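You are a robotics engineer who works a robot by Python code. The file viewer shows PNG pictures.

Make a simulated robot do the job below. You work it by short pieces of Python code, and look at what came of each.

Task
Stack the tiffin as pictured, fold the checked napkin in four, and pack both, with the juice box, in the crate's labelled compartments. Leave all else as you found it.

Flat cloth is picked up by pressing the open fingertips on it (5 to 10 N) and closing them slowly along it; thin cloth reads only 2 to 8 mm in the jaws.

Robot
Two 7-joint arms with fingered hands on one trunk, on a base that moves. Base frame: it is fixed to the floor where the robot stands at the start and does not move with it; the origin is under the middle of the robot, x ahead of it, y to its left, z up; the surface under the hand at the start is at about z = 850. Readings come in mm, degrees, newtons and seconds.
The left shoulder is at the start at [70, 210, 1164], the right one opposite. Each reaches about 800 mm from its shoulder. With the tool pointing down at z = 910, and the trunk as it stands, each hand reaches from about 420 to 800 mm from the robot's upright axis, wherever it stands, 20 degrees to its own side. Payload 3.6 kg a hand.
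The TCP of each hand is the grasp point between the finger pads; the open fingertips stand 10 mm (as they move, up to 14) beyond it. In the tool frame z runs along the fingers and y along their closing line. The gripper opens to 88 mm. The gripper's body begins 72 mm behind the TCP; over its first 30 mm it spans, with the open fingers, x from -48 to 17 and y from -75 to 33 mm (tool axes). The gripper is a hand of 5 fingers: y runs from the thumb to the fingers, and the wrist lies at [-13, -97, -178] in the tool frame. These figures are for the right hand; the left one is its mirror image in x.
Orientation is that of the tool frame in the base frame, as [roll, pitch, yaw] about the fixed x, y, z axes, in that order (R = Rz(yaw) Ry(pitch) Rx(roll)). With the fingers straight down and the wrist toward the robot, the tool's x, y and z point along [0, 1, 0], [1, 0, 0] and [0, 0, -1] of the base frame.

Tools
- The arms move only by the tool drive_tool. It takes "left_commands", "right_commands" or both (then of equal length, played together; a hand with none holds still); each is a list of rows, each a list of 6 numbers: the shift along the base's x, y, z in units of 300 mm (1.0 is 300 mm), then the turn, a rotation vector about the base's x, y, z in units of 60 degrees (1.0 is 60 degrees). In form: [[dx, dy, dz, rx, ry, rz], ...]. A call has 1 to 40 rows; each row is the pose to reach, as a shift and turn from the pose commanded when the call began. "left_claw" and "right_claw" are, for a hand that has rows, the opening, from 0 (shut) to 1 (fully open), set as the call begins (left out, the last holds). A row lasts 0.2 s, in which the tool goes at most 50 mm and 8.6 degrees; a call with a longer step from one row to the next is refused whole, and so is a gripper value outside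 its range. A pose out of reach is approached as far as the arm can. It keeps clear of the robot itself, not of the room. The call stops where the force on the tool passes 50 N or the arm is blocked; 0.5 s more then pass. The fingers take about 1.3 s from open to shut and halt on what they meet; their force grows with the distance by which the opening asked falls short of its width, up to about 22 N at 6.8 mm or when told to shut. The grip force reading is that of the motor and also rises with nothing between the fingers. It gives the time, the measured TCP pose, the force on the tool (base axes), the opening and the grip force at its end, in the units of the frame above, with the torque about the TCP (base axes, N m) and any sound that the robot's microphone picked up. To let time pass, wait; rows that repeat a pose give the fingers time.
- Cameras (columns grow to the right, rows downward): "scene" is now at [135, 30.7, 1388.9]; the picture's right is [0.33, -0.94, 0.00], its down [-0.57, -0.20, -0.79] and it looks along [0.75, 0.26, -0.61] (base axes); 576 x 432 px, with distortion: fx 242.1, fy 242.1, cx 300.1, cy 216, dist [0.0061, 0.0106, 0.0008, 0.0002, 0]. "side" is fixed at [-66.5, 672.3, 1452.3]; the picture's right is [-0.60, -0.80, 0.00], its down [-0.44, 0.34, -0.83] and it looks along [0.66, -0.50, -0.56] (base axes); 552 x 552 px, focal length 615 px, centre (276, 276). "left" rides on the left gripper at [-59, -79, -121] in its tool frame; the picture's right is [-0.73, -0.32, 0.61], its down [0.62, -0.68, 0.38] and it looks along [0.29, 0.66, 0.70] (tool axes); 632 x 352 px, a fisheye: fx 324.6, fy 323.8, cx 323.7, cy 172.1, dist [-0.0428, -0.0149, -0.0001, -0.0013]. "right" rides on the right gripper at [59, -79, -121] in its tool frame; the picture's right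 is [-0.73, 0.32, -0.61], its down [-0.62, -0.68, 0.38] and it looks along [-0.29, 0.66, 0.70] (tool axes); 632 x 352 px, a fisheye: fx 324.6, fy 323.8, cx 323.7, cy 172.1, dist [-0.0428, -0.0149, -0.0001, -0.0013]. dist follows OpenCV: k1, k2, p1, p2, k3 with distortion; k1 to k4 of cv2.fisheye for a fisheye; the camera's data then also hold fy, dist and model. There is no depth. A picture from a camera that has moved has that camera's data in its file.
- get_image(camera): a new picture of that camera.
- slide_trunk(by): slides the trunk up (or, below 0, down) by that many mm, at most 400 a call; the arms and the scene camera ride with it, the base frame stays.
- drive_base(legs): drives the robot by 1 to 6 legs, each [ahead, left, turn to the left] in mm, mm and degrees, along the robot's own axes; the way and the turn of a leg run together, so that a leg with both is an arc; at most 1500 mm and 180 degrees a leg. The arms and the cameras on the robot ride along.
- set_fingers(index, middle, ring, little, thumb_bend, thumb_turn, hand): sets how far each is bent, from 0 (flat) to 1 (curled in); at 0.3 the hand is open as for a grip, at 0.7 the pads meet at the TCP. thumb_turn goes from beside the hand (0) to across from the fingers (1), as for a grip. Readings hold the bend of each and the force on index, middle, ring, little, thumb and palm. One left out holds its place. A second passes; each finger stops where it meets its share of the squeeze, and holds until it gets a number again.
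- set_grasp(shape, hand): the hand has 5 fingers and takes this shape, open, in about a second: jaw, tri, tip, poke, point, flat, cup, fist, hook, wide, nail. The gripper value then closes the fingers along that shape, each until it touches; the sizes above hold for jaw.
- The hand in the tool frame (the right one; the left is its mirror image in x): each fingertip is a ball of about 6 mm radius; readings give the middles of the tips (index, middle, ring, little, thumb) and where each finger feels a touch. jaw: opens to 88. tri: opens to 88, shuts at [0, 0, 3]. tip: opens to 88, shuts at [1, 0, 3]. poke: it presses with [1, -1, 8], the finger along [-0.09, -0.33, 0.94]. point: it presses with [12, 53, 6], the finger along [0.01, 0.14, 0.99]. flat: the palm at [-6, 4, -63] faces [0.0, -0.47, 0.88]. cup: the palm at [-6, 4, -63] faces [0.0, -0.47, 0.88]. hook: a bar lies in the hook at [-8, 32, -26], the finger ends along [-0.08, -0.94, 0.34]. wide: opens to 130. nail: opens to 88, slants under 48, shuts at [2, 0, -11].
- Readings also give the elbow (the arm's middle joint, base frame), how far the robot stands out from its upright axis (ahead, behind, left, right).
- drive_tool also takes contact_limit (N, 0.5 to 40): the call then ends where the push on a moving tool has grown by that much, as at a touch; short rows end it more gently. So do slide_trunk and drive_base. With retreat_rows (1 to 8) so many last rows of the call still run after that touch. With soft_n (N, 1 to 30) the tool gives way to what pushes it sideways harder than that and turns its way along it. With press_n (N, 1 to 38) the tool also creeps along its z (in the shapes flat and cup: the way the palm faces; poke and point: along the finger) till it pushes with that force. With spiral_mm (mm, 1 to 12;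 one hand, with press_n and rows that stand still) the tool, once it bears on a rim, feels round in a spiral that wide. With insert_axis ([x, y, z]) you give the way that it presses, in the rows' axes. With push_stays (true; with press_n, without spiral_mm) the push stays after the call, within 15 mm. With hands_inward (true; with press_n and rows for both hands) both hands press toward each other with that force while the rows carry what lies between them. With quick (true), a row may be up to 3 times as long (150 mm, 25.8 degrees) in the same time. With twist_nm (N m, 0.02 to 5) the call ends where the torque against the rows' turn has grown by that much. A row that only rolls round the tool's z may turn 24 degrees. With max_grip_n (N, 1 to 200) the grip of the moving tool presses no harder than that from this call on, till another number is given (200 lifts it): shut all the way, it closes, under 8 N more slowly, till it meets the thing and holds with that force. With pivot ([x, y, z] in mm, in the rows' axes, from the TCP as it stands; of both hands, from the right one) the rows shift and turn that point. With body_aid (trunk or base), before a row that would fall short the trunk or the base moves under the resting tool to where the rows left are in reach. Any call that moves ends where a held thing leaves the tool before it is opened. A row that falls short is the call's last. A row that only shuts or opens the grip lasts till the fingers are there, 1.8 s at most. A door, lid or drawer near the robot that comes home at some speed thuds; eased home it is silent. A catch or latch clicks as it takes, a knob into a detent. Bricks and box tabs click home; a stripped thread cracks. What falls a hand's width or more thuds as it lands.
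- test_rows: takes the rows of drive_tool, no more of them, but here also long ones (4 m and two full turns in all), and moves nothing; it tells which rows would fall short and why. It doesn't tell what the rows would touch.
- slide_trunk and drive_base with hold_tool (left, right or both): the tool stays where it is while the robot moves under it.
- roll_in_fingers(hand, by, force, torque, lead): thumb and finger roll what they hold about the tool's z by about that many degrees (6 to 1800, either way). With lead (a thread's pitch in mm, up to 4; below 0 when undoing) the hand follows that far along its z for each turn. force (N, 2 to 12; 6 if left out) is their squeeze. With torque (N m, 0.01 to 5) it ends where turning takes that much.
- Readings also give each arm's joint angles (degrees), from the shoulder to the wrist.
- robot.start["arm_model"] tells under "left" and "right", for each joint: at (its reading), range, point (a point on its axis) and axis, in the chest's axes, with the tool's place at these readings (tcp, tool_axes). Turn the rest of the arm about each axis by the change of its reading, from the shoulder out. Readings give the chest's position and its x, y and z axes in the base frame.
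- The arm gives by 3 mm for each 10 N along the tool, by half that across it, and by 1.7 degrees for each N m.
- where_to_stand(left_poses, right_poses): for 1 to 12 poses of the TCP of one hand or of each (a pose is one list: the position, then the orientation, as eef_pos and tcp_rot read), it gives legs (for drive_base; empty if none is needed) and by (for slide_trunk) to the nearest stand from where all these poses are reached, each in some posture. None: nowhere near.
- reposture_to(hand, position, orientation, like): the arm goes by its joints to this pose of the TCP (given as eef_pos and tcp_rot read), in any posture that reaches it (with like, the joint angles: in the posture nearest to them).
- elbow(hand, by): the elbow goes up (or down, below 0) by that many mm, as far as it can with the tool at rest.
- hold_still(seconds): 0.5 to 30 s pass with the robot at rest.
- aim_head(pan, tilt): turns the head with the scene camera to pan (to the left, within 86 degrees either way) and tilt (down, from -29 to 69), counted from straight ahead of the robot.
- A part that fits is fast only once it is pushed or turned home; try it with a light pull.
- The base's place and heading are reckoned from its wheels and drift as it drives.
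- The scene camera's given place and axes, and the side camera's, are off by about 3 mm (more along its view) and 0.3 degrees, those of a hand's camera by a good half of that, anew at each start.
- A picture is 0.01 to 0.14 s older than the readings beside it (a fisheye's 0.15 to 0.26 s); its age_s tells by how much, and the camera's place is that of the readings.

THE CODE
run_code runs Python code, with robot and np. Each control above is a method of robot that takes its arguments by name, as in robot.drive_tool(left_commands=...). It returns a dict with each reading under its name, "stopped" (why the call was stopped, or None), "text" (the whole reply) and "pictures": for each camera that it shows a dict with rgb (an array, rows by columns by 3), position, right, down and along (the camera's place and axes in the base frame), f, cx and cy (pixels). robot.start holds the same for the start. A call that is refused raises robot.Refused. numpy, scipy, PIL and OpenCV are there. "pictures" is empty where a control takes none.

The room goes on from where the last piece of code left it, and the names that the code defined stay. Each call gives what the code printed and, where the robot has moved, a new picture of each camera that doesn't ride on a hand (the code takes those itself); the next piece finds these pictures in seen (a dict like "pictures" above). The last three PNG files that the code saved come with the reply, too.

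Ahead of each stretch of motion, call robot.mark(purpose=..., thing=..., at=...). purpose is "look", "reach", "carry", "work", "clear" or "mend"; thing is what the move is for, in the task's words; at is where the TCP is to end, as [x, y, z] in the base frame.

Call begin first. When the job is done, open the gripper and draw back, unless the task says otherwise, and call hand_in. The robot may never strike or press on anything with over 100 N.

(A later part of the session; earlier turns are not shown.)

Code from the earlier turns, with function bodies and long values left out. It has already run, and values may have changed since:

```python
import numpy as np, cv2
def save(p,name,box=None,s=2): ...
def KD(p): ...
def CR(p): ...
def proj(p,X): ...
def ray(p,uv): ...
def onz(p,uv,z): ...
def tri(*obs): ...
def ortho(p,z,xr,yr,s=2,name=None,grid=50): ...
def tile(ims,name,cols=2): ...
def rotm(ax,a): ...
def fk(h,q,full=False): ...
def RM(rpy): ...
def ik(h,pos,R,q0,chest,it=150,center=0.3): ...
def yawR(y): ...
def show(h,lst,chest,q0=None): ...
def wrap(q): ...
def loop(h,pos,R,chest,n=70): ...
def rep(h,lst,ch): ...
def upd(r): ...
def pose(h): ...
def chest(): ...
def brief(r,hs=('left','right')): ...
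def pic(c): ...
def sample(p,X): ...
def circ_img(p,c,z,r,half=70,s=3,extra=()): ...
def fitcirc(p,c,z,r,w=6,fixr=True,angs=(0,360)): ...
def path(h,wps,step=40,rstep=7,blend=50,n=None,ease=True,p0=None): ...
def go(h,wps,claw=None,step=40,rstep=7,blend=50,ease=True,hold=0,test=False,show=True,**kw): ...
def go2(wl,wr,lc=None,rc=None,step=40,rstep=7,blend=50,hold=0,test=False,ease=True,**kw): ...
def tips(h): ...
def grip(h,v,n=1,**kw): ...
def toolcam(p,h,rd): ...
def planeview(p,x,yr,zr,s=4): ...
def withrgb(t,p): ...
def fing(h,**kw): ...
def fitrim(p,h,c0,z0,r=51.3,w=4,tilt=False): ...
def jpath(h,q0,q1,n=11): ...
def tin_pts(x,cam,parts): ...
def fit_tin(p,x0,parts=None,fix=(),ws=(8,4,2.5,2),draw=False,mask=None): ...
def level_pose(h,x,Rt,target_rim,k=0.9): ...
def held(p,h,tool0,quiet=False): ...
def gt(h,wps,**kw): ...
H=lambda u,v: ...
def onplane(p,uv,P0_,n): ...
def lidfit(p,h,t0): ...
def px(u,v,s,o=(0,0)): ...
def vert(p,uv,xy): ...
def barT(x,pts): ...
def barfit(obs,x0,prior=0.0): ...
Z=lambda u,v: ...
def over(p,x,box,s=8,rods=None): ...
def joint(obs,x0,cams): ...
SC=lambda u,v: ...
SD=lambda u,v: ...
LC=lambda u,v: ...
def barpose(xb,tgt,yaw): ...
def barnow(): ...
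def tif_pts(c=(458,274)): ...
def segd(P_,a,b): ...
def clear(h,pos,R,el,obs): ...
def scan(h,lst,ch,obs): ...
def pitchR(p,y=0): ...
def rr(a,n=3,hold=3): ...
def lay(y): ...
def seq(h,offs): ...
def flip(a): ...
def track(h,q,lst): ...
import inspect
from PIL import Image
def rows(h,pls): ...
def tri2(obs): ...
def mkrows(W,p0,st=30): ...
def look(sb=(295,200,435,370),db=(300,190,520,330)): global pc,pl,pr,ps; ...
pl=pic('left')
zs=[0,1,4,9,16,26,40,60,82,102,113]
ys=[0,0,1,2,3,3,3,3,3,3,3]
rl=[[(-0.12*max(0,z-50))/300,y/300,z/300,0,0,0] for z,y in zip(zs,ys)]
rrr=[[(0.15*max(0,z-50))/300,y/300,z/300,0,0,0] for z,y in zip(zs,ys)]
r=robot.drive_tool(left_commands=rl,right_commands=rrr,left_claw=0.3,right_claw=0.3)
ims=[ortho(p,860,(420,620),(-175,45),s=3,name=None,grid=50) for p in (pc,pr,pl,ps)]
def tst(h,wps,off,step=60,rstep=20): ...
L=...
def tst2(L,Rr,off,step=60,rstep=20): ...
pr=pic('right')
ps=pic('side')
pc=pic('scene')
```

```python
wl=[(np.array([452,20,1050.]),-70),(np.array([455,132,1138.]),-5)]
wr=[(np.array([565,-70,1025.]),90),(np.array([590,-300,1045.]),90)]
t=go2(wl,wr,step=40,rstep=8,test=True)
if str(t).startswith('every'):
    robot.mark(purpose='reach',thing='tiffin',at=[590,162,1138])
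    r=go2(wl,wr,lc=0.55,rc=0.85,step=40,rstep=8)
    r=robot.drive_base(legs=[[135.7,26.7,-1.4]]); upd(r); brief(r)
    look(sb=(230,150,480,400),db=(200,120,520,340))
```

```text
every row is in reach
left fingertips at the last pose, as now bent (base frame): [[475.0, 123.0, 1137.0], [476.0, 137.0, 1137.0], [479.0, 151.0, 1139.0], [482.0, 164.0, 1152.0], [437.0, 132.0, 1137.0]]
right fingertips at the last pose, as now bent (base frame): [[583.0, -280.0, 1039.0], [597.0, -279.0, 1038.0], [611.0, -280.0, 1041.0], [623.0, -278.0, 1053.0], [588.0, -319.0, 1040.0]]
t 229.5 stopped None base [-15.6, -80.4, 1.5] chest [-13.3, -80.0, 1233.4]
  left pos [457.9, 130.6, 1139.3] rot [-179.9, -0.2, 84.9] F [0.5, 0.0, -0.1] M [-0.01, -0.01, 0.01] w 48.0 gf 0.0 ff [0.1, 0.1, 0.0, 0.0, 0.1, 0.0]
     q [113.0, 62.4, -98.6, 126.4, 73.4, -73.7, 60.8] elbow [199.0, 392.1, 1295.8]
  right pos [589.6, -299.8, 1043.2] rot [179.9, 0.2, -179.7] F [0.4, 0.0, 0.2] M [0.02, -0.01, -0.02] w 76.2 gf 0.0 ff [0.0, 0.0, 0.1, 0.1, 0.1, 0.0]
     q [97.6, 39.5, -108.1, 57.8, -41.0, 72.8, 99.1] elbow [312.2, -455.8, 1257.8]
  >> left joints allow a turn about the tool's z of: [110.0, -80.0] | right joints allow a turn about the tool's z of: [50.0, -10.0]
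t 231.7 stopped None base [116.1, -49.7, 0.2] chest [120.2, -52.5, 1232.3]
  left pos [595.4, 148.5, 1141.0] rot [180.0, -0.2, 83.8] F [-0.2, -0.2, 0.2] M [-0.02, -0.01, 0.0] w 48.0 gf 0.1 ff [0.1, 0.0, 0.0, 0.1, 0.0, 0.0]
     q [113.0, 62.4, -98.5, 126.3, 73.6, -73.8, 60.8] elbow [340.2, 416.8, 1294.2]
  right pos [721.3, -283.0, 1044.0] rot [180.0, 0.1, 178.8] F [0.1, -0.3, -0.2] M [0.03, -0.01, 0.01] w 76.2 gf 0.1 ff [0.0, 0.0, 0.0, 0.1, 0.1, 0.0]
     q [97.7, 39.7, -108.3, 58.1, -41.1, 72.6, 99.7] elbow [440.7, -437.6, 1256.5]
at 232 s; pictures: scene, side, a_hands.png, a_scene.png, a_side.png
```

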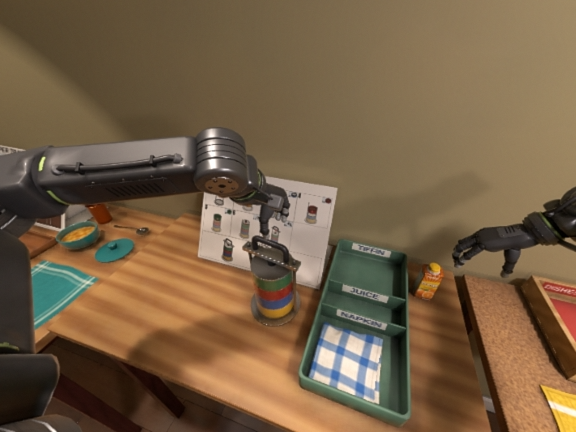

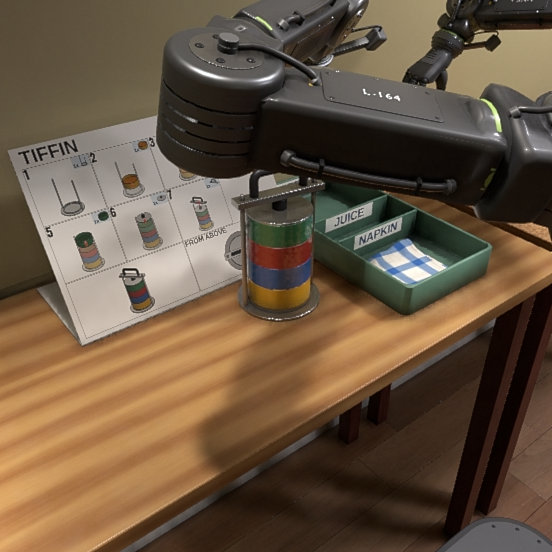

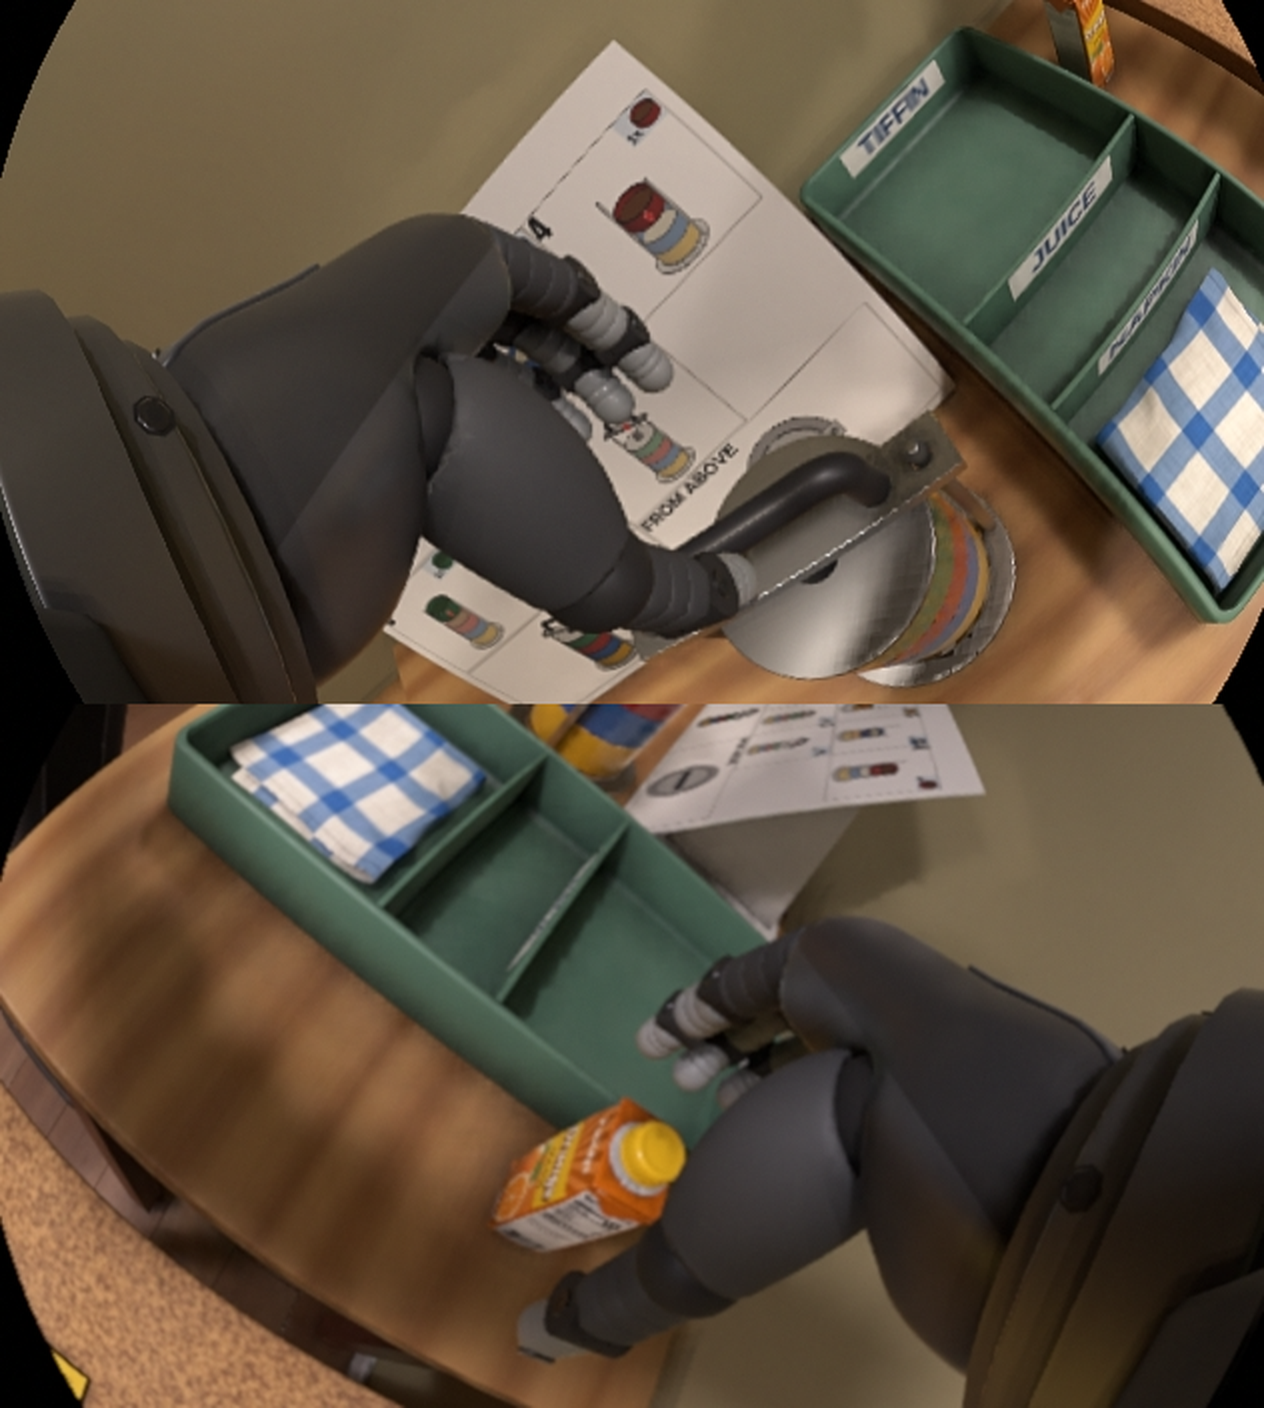

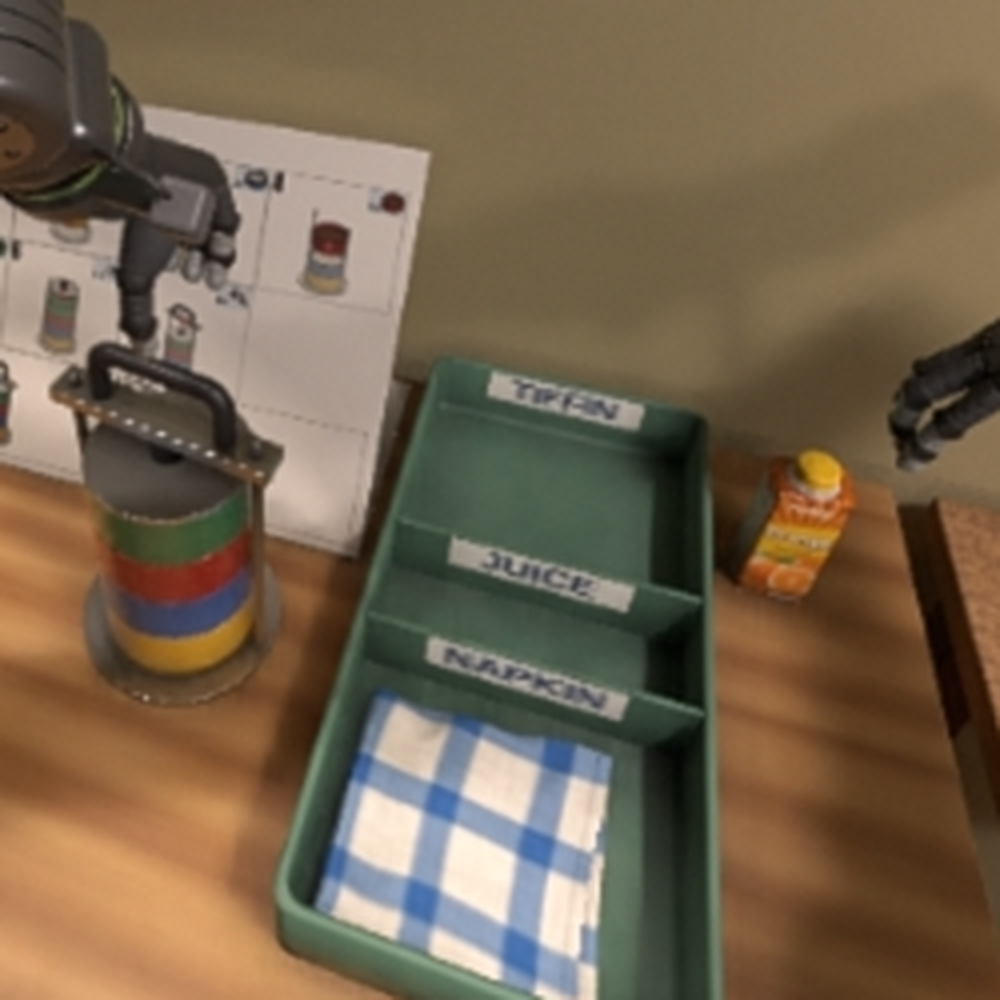

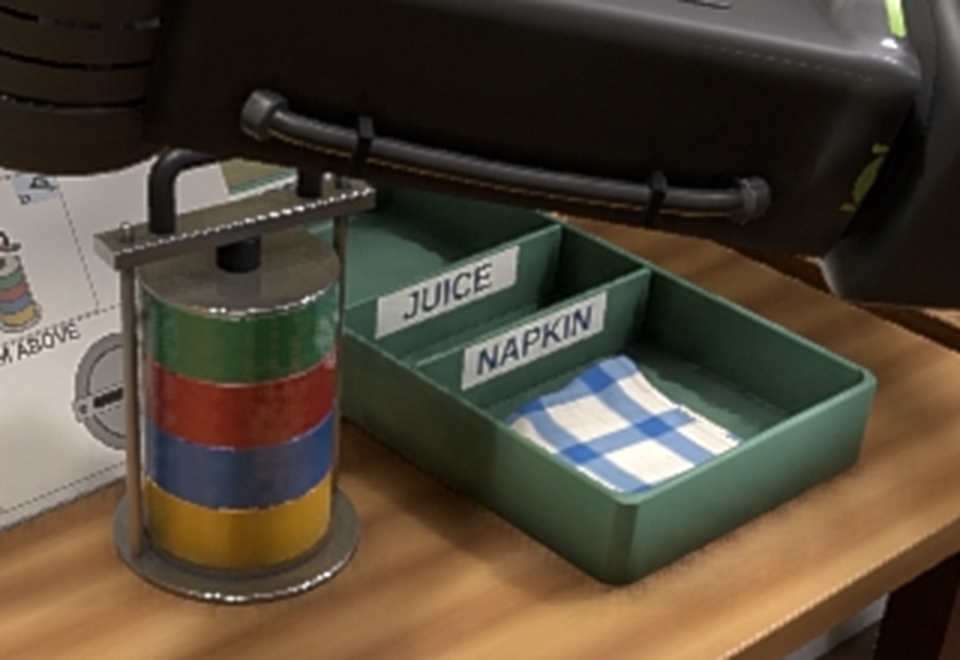

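```python
ims=[ortho(p,911,(570,880),(-190,110),s=2.2,name=None,grid=50) for p in (pc,pl,pr,ps)]
tile(ims,'a_o.png',2)
ims=[ortho(p,z,(540,660),(70,260),s=3.5,name=None,grid=20) for p,z in ((pl,1016),(pl,1051),(pl,1084),(pc,1016),(pc,1051),(pc,1084))]
tile(ims,'a_o2.png',2)
save(pr,'a_r.png',(230,180,360,290),8)
```

```text
at 232 s; pictures: a_o.png, a_o2.png, a_r.png
```

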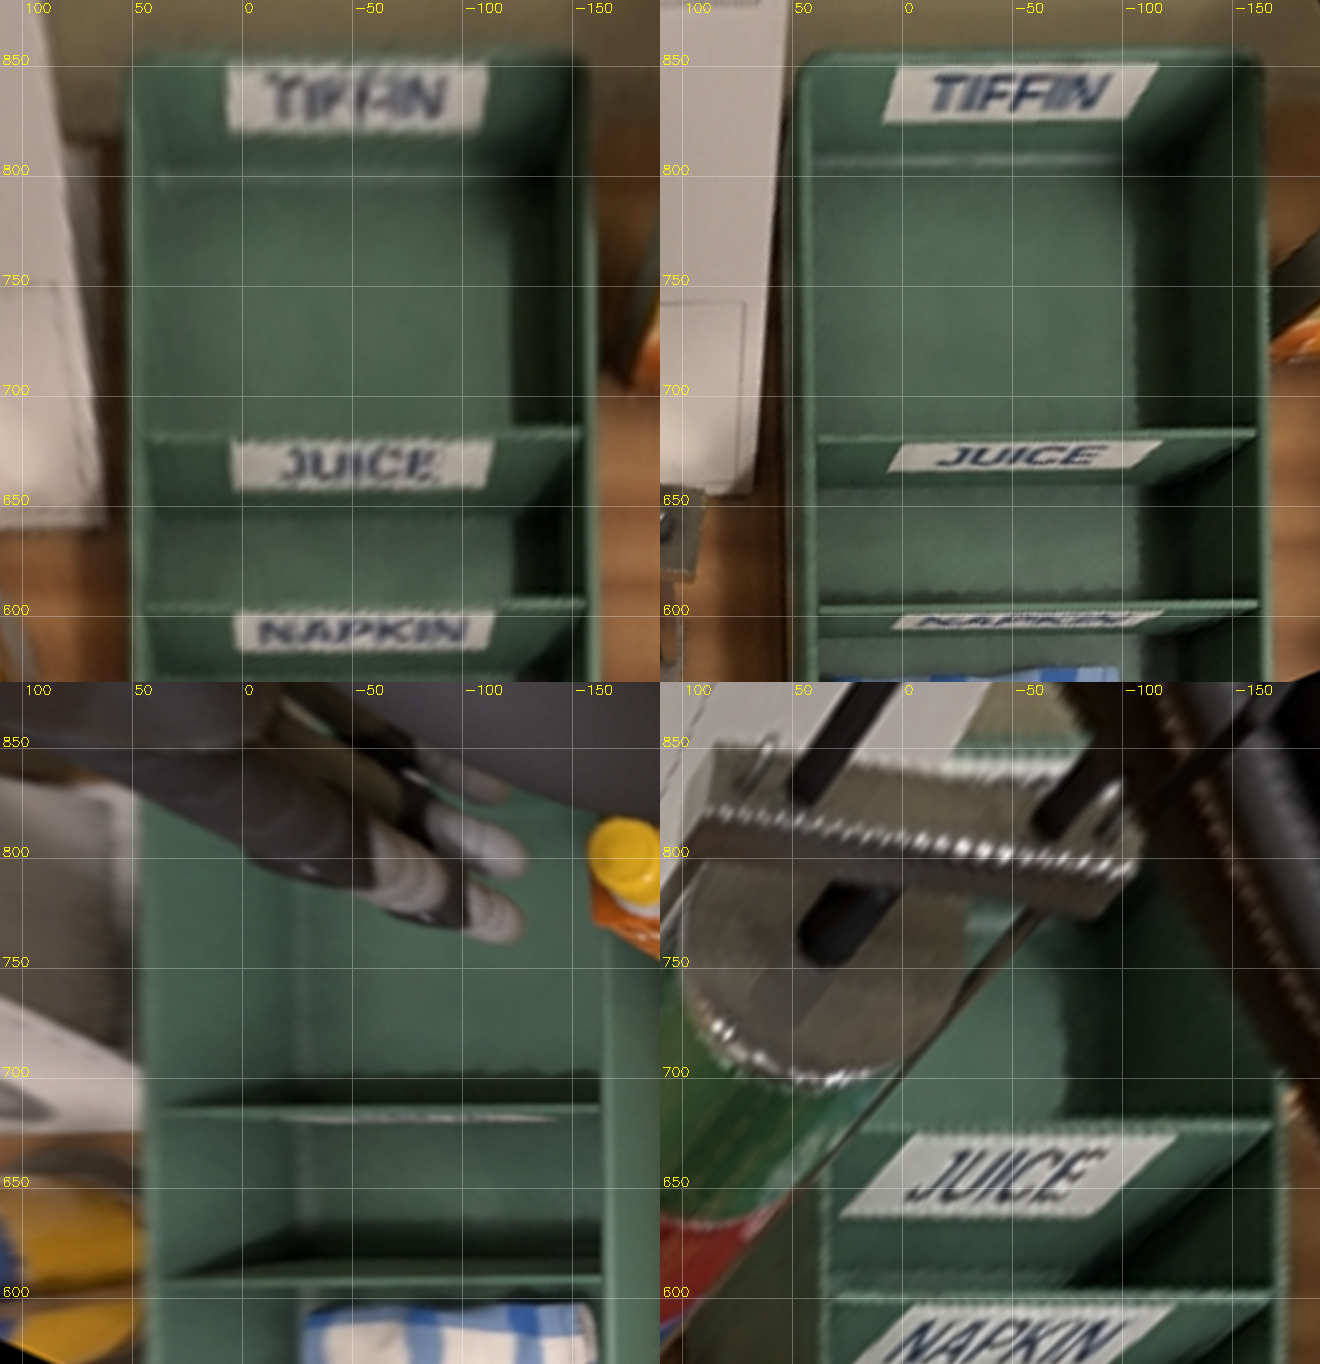

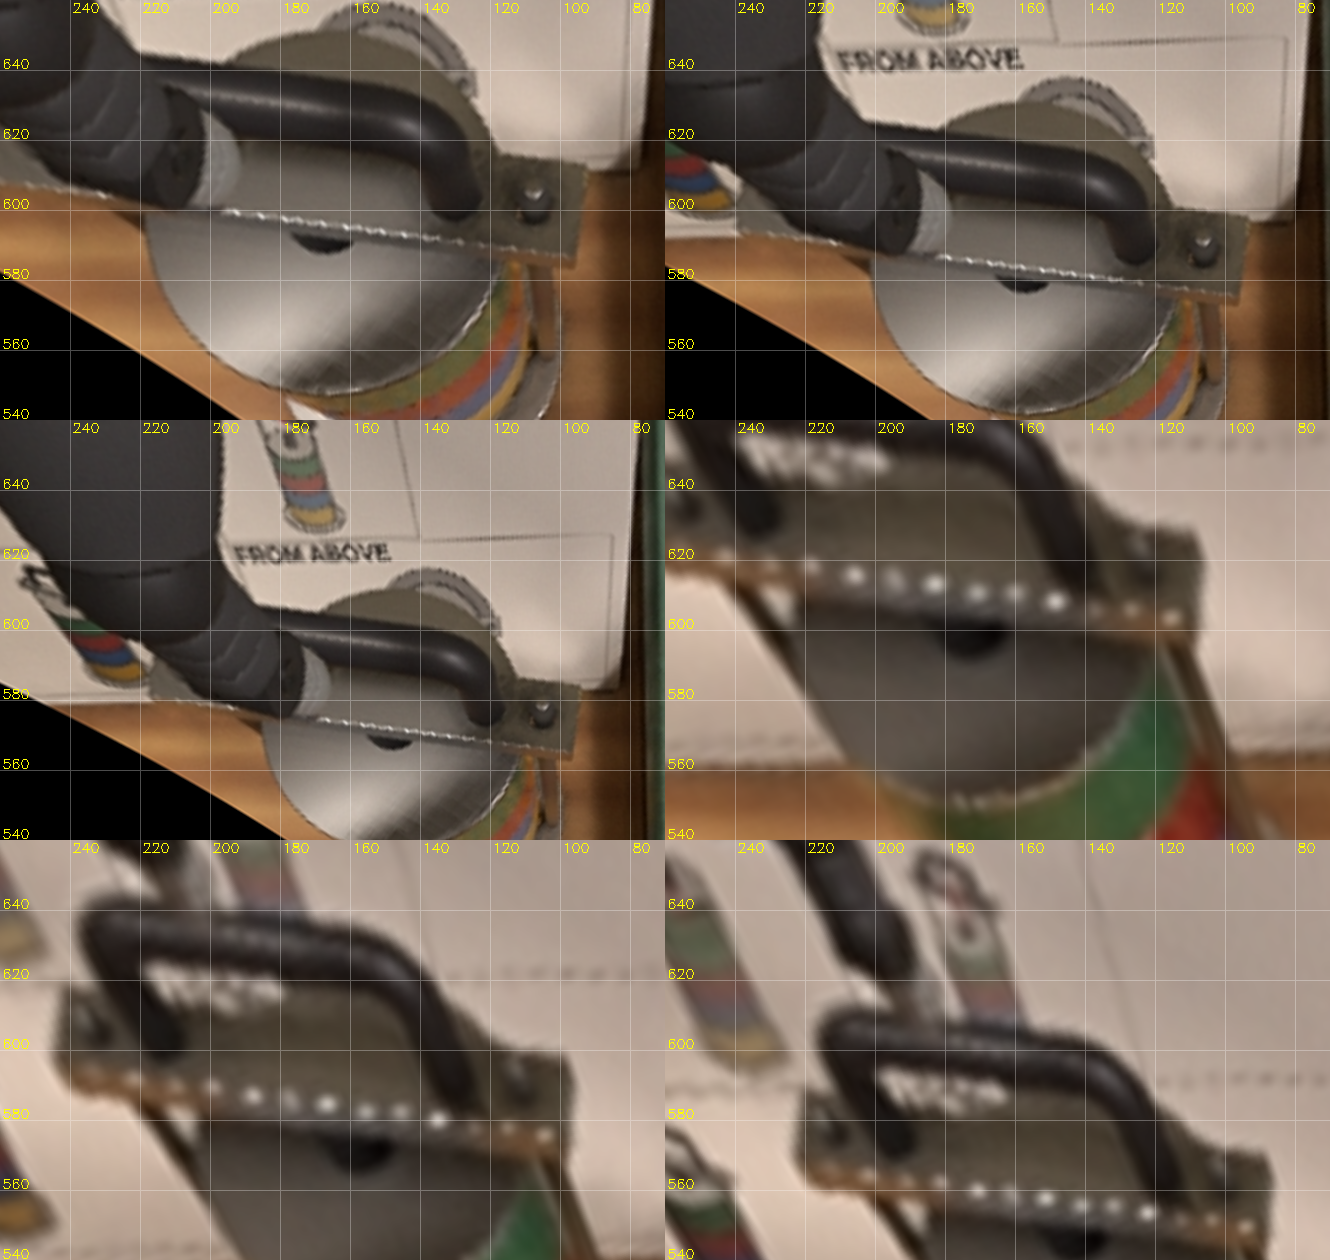

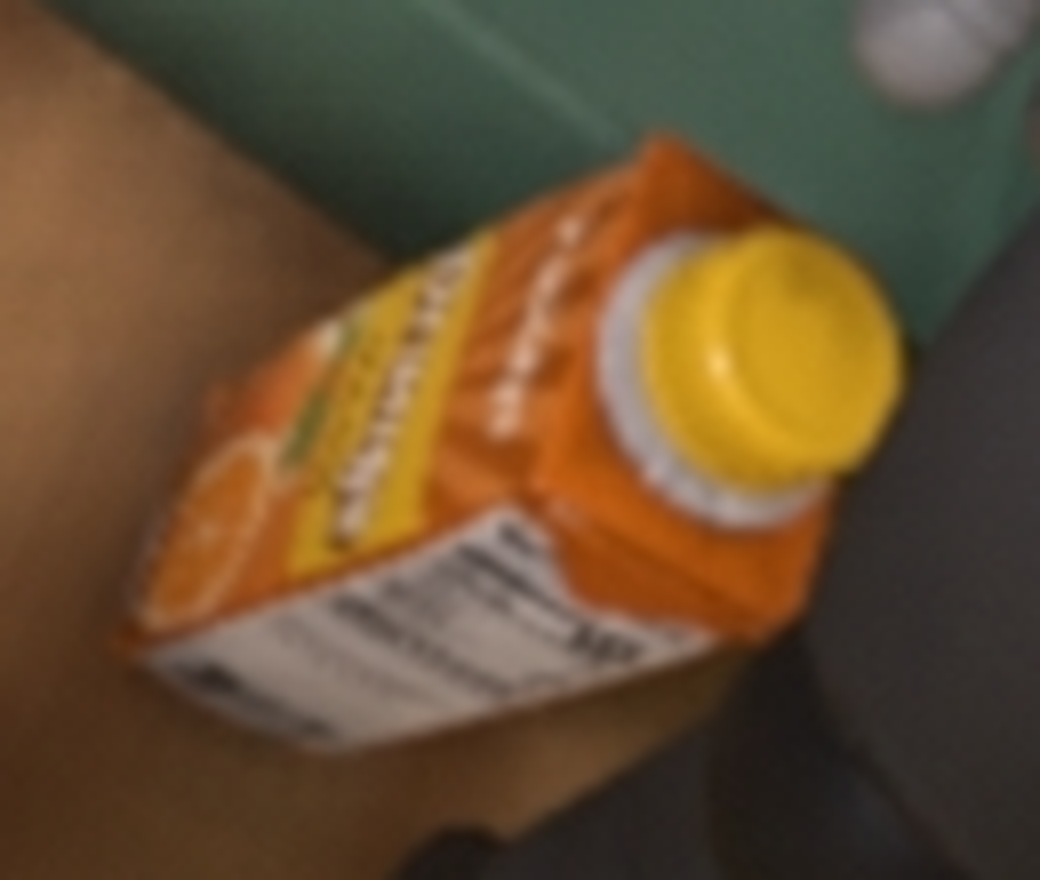

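```python
robot.mark(purpose='reach',thing='tiffin',at=[599,170,1075])
r=gt('left',[(np.array([599,168,1118.]),-7),(np.array([599,170,1075.]),-7)],step=18,blend=12)
pl=pic('left'); save(pl,'a_l.png',(230,80,520,352),4)
print(r['stopped'])
```

```text
t 233.6 stopped None base [116.1, -49.7, 0.2] chest [121.2, -51.6, 1233.8]
  left pos [598.4, 171.1, 1074.3] rot [-179.9, -0.2, 83.3] F [-0.3, -0.1, 0.3] M [0.01, -0.01, -0.01] w 48.0 gf 0.0 ff [0.1, 0.1, 0.0, 0.0, 0.0, 0.0]
     q [104.5, 66.8, -102.1, 127.3, 63.6, -66.6, 60.1] elbow [329.5, 431.3, 1266.0]
  >> left joints allow a turn about the tool's z of: [120.0, -90.0]
None
at 234 s; pictures: scene, side, a_l.png
```

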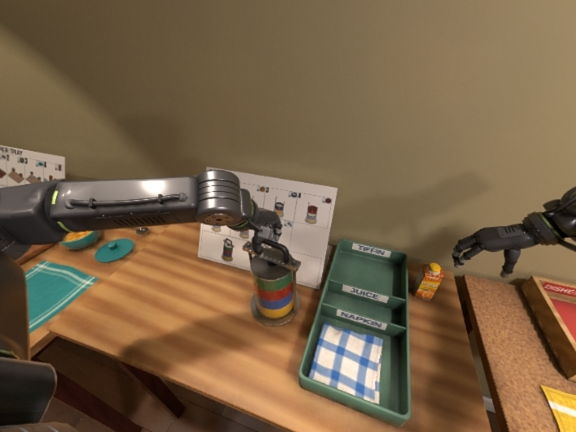

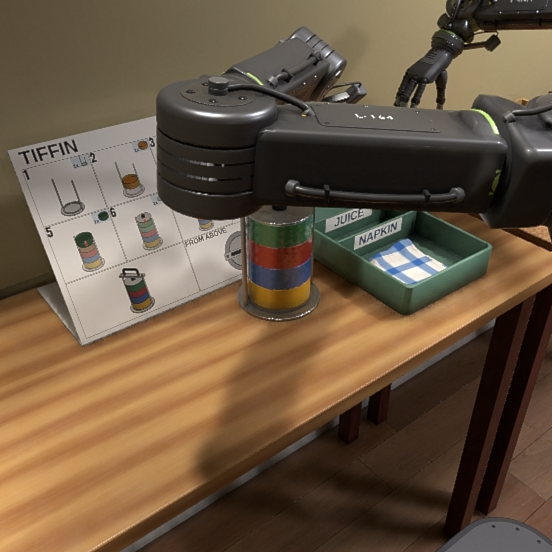

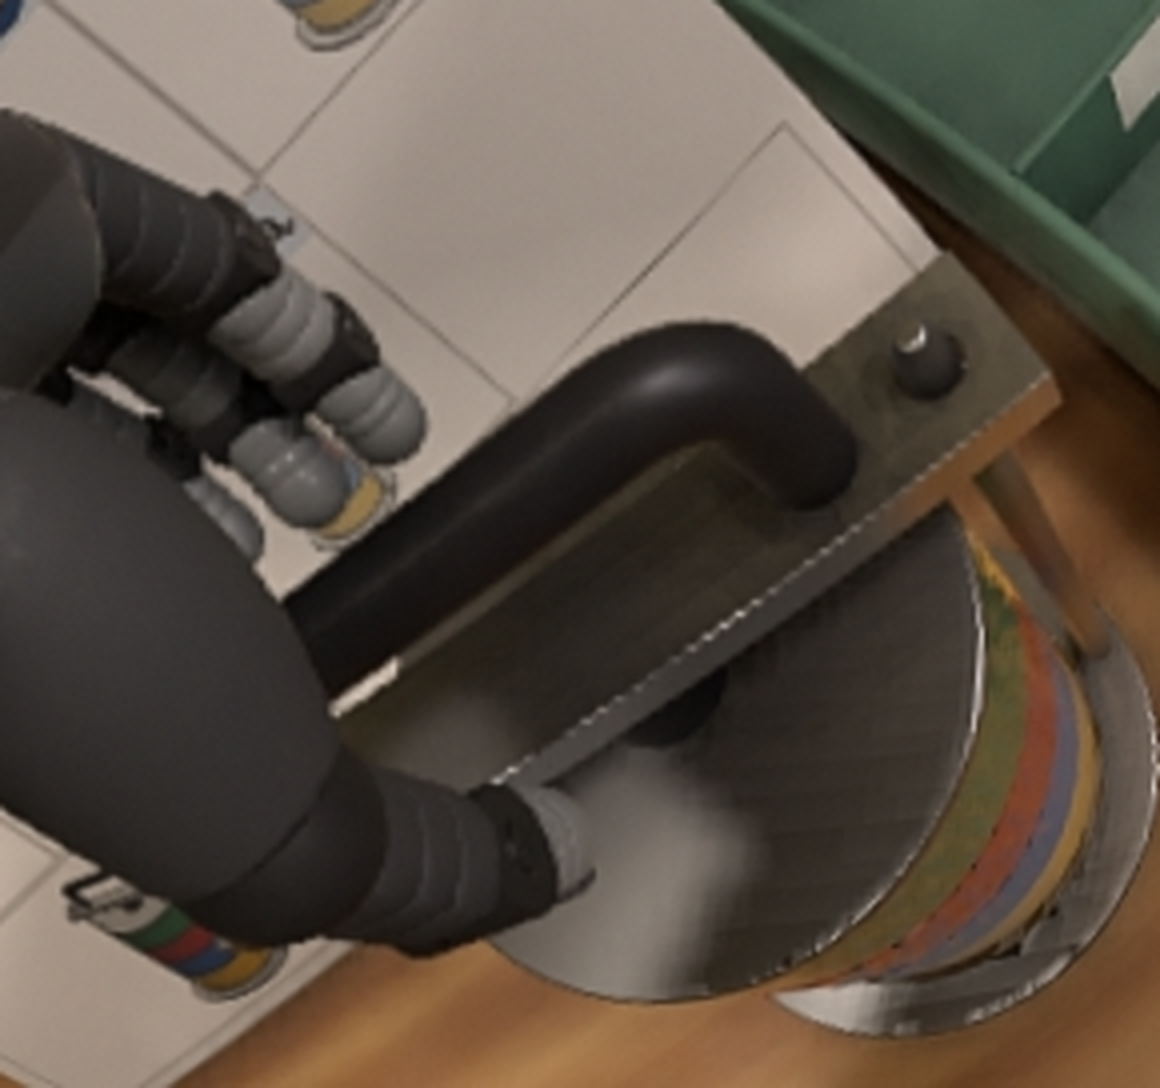

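```python
r=grip('left',0,1,max_grip_n=200)
p0,R0=pose('left')
robot.mark(purpose='carry',thing='tiffin',at=[768,-58,1080])
r=gt('left',[(np.array([p0[0],p0[1],1162.]),None)],step=13)
pl=pic('left'); pc=pic('scene'); ps=pic('side'); pr=pic('right')
save(pl,'a_l.png',(230,80,560,352),4)
save(pc,'a_scene.png',(220,170,340,340),7)
save(ps,'a_side.png',(200,140,360,340),6)
```

```text
t 236.0 stopped None base [116.1, -49.7, 0.2] chest [122.9, -50.8, 1233.0]
  left pos [599.8, 170.8, 1072.0] rot [-179.6, -0.1, 83.3] F [0.0, -1.0, -1.3] M [0.05, -0.09, -0.1] w 1.3 gf 21.8 ff [14.4, 3.1, 1.4, 3.6, 21.0, 0.1]
     q [104.3, 66.8, -102.3, 127.4, 63.4, -66.6, 60.2] elbow [330.4, 428.3, 1261.8]
  >> left joints allow a turn about the tool's z of: [120.0, -90.0]
  tips [[-4.9, 3.8, 3.1], [8.5, 2.9, 1.7], [23.0, 7.2, -0.1], [35.5, 10.0, -9.7], [-1.3, -6.1, 1.9]] bend [0.7, 0.71, 0.69, 0.68, 0.68, 1.0]
{'left_touch': [[-5.3, 6.4, -5.1], [8.7, 4.2, -2.9], [23.3, 4.9, -4.4], [34.5, 7.2, -8.7], [-1.2, -5.9, -5.8]]}
t 239.2 stopped None base [116.1, -49.7, 0.2] chest [123.1, -50.4, 1229.8]
  left pos [598.9, 169.8, 1165.9] rot [-179.7, 0.0, 83.4] F [-0.4, -0.3, -11.7] M [0.02, 0.02, 0.02] w 0.5 gf 22.1 ff [14.6, 2.1, 1.6, 2.0, 19.0, 0.0]
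     q [116.9, 64.7, -97.8, 123.5, 79.0, -75.0, 54.3] elbow [327.1, 424.3, 1299.1]
  >> left joints allow a turn about the tool's z of: [100.0, -80.0]
at 240 s; pictures: scene, side, a_l.png, a_scene.png, a_side.png
```

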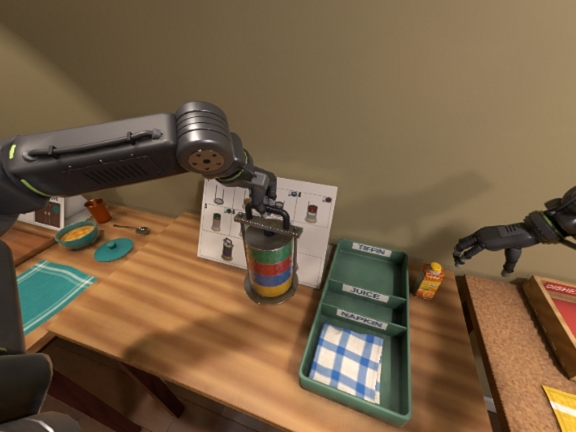

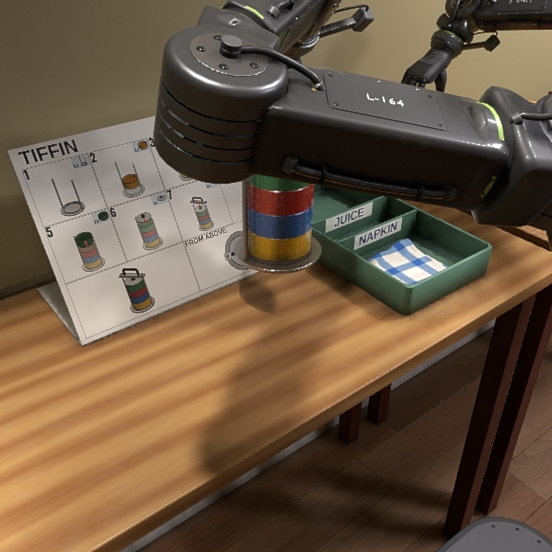

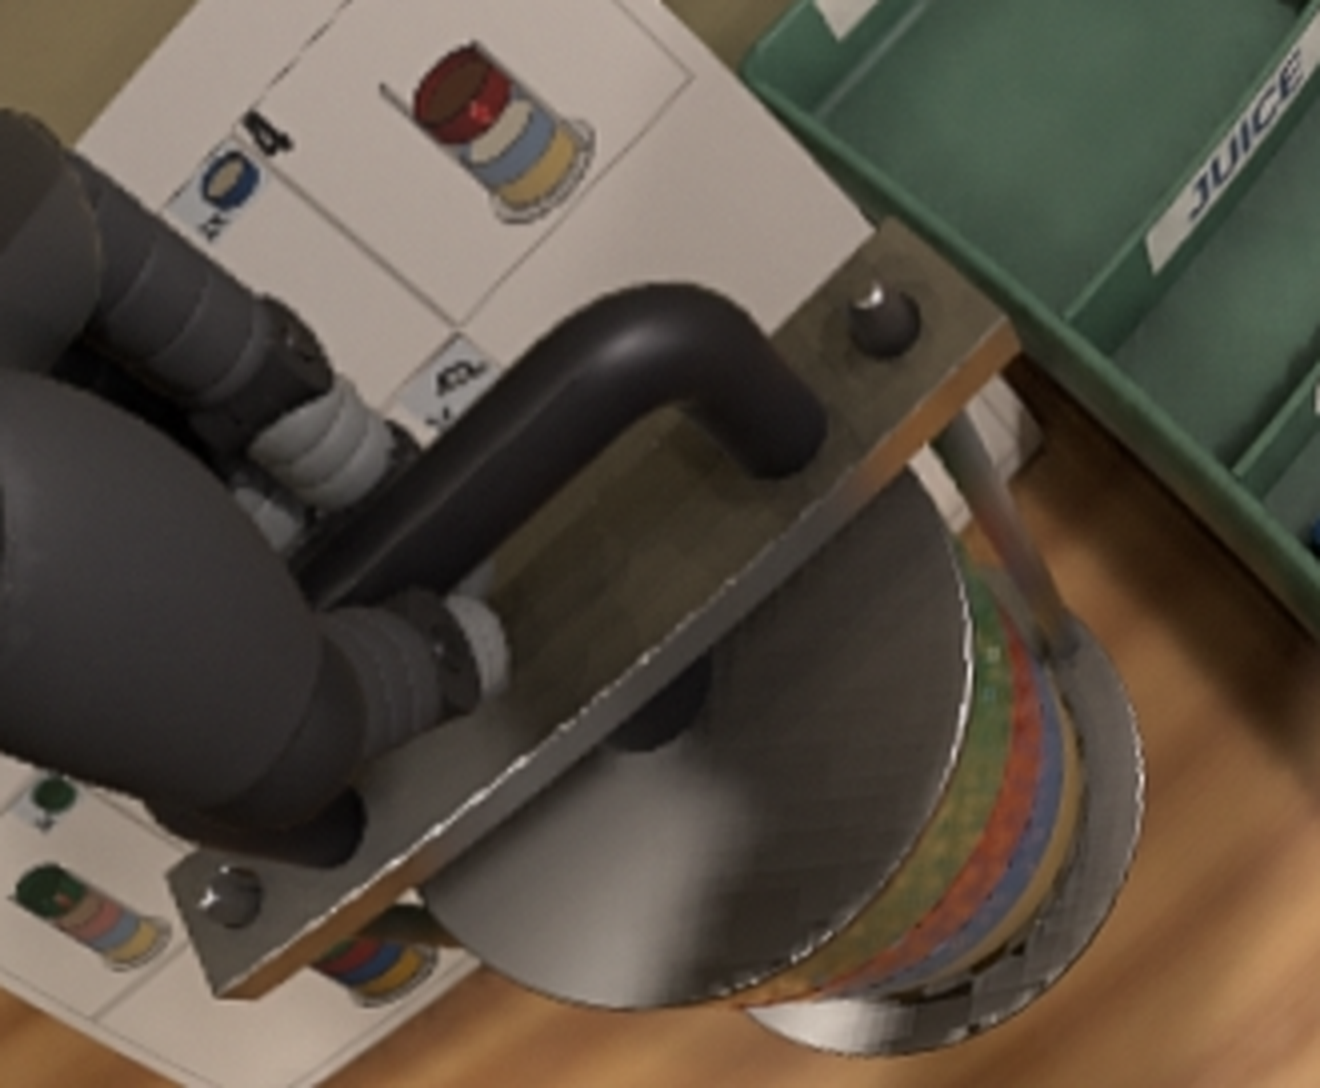

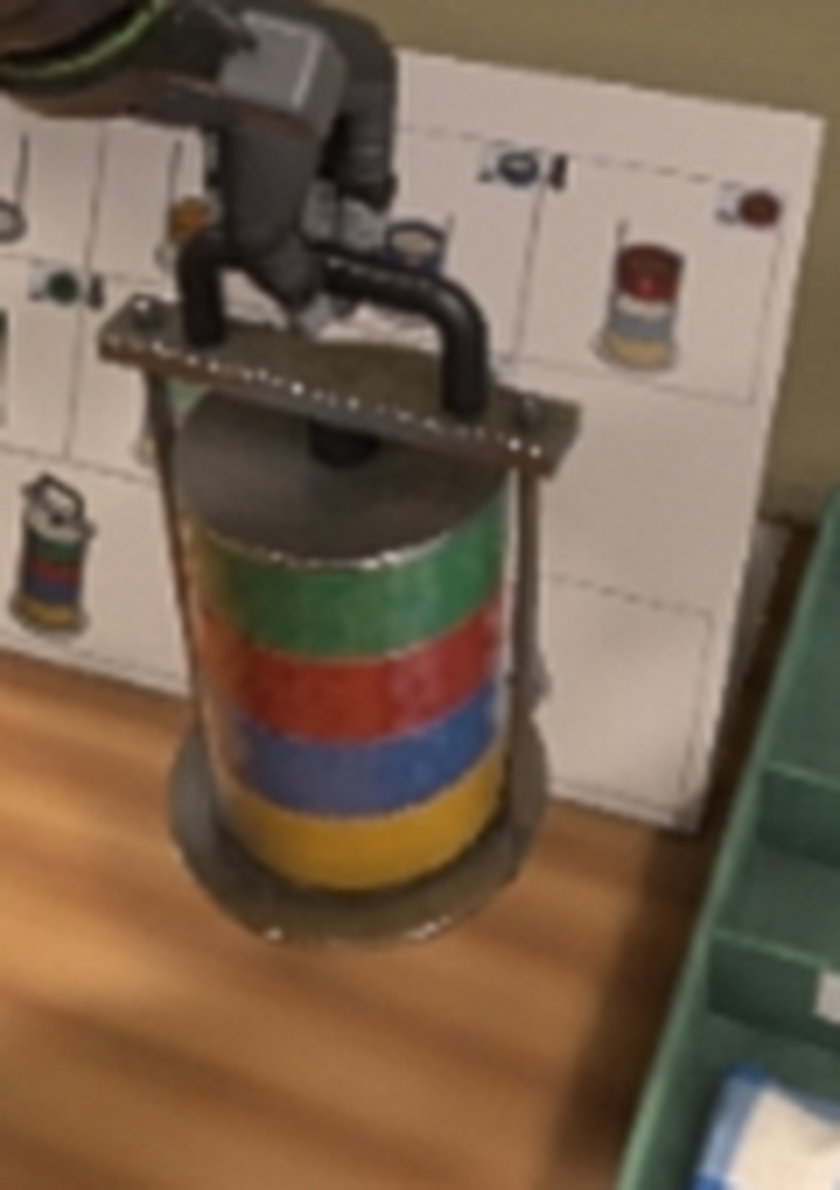

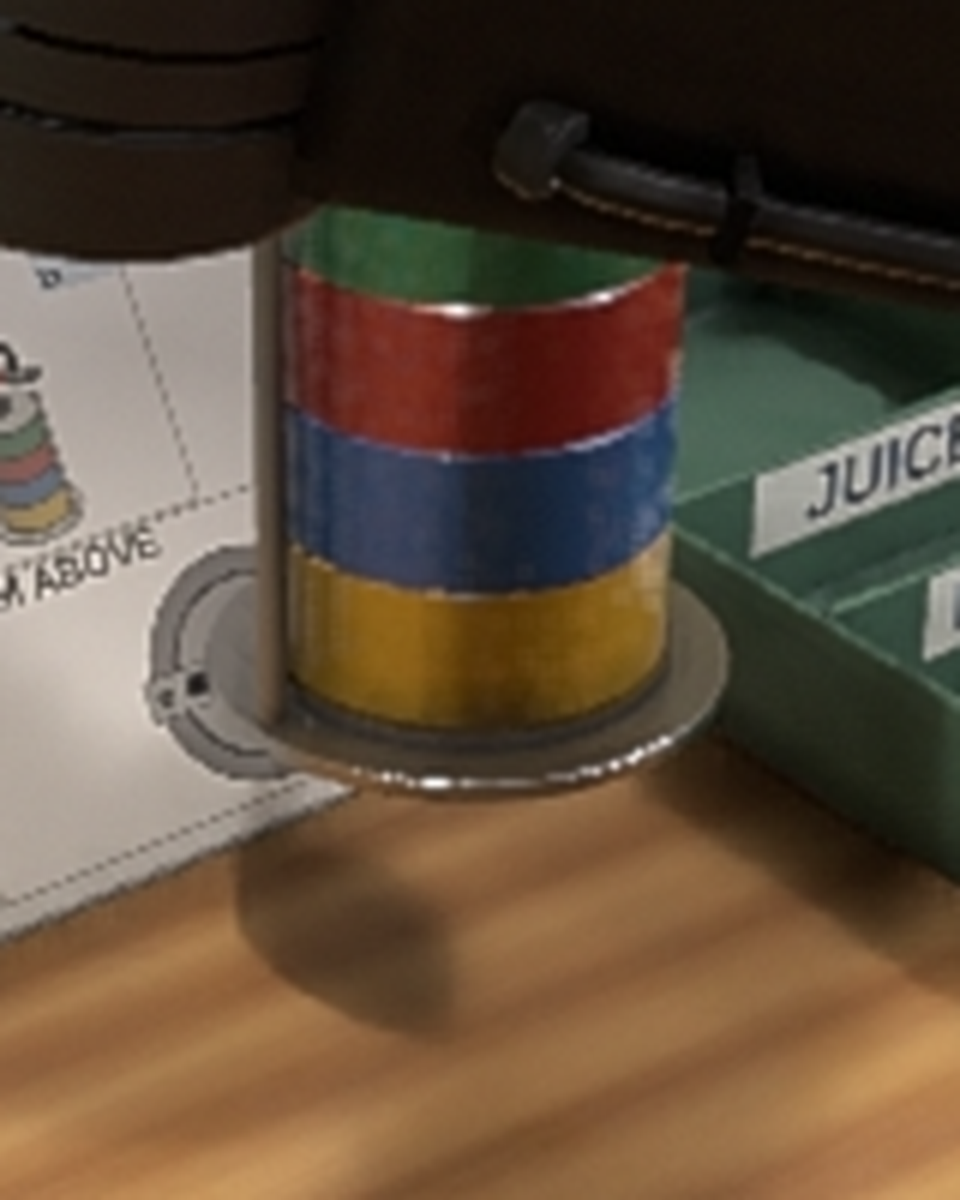

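```python
def basefit(p,z):
    im=ortho(p,z,(pose('left')[0][0]-100,pose('left')[0][0]+100),(pose('left')[0][1]-110,pose('left')[0][1]+100),s=3,name=None,grid=20)
    return im
r=gt('left',[(np.array([610,30,1163.]),-6),(np.array([680,-52,1163.]),-4),(np.array([767,-57,1160.]),-3)],step=24,blend=60)
pl=pic('left'); pc=pic('scene'); ps=pic('side'); pr=pic('right')
z=pose('left')[0][2]-1074+854
tile([ortho(p,zz,(660,880),(-175,55),s=3,name=None,grid=20) for p,zz in ((pl,z),(pl,911),(pr,z),(pc,z))],'a_o.png',2)
Image.fromarray(np.vstack([pl['rgb'],pr['rgb']])).resize((1264,1408),Image.LANCZOS).save('a_hands.png')
print(z)
```

```text
t 243.6 stopped None base [116.1, -49.7, 0.2] chest [125.4, -52.0, 1233.9]
  left pos [767.3, -60.7, 1156.5] rot [179.9, 0.0, 86.8] F [-0.2, 0.4, -12.3] M [0.03, 0.06, 0.0] w 0.0 gf 22.0 ff [14.1, 2.4, 2.0, 2.0, 18.0, 0.0]
     q [111.1, 9.3, -105.2, 67.8, 82.2, -66.0, 59.2] elbow [476.1, 183.1, 1341.0]
  >> left joints allow a turn about the tool's z of: [70.0, -50.0]
936.5
at 246 s; pictures: scene, side, a_o.png, a_hands.png
```

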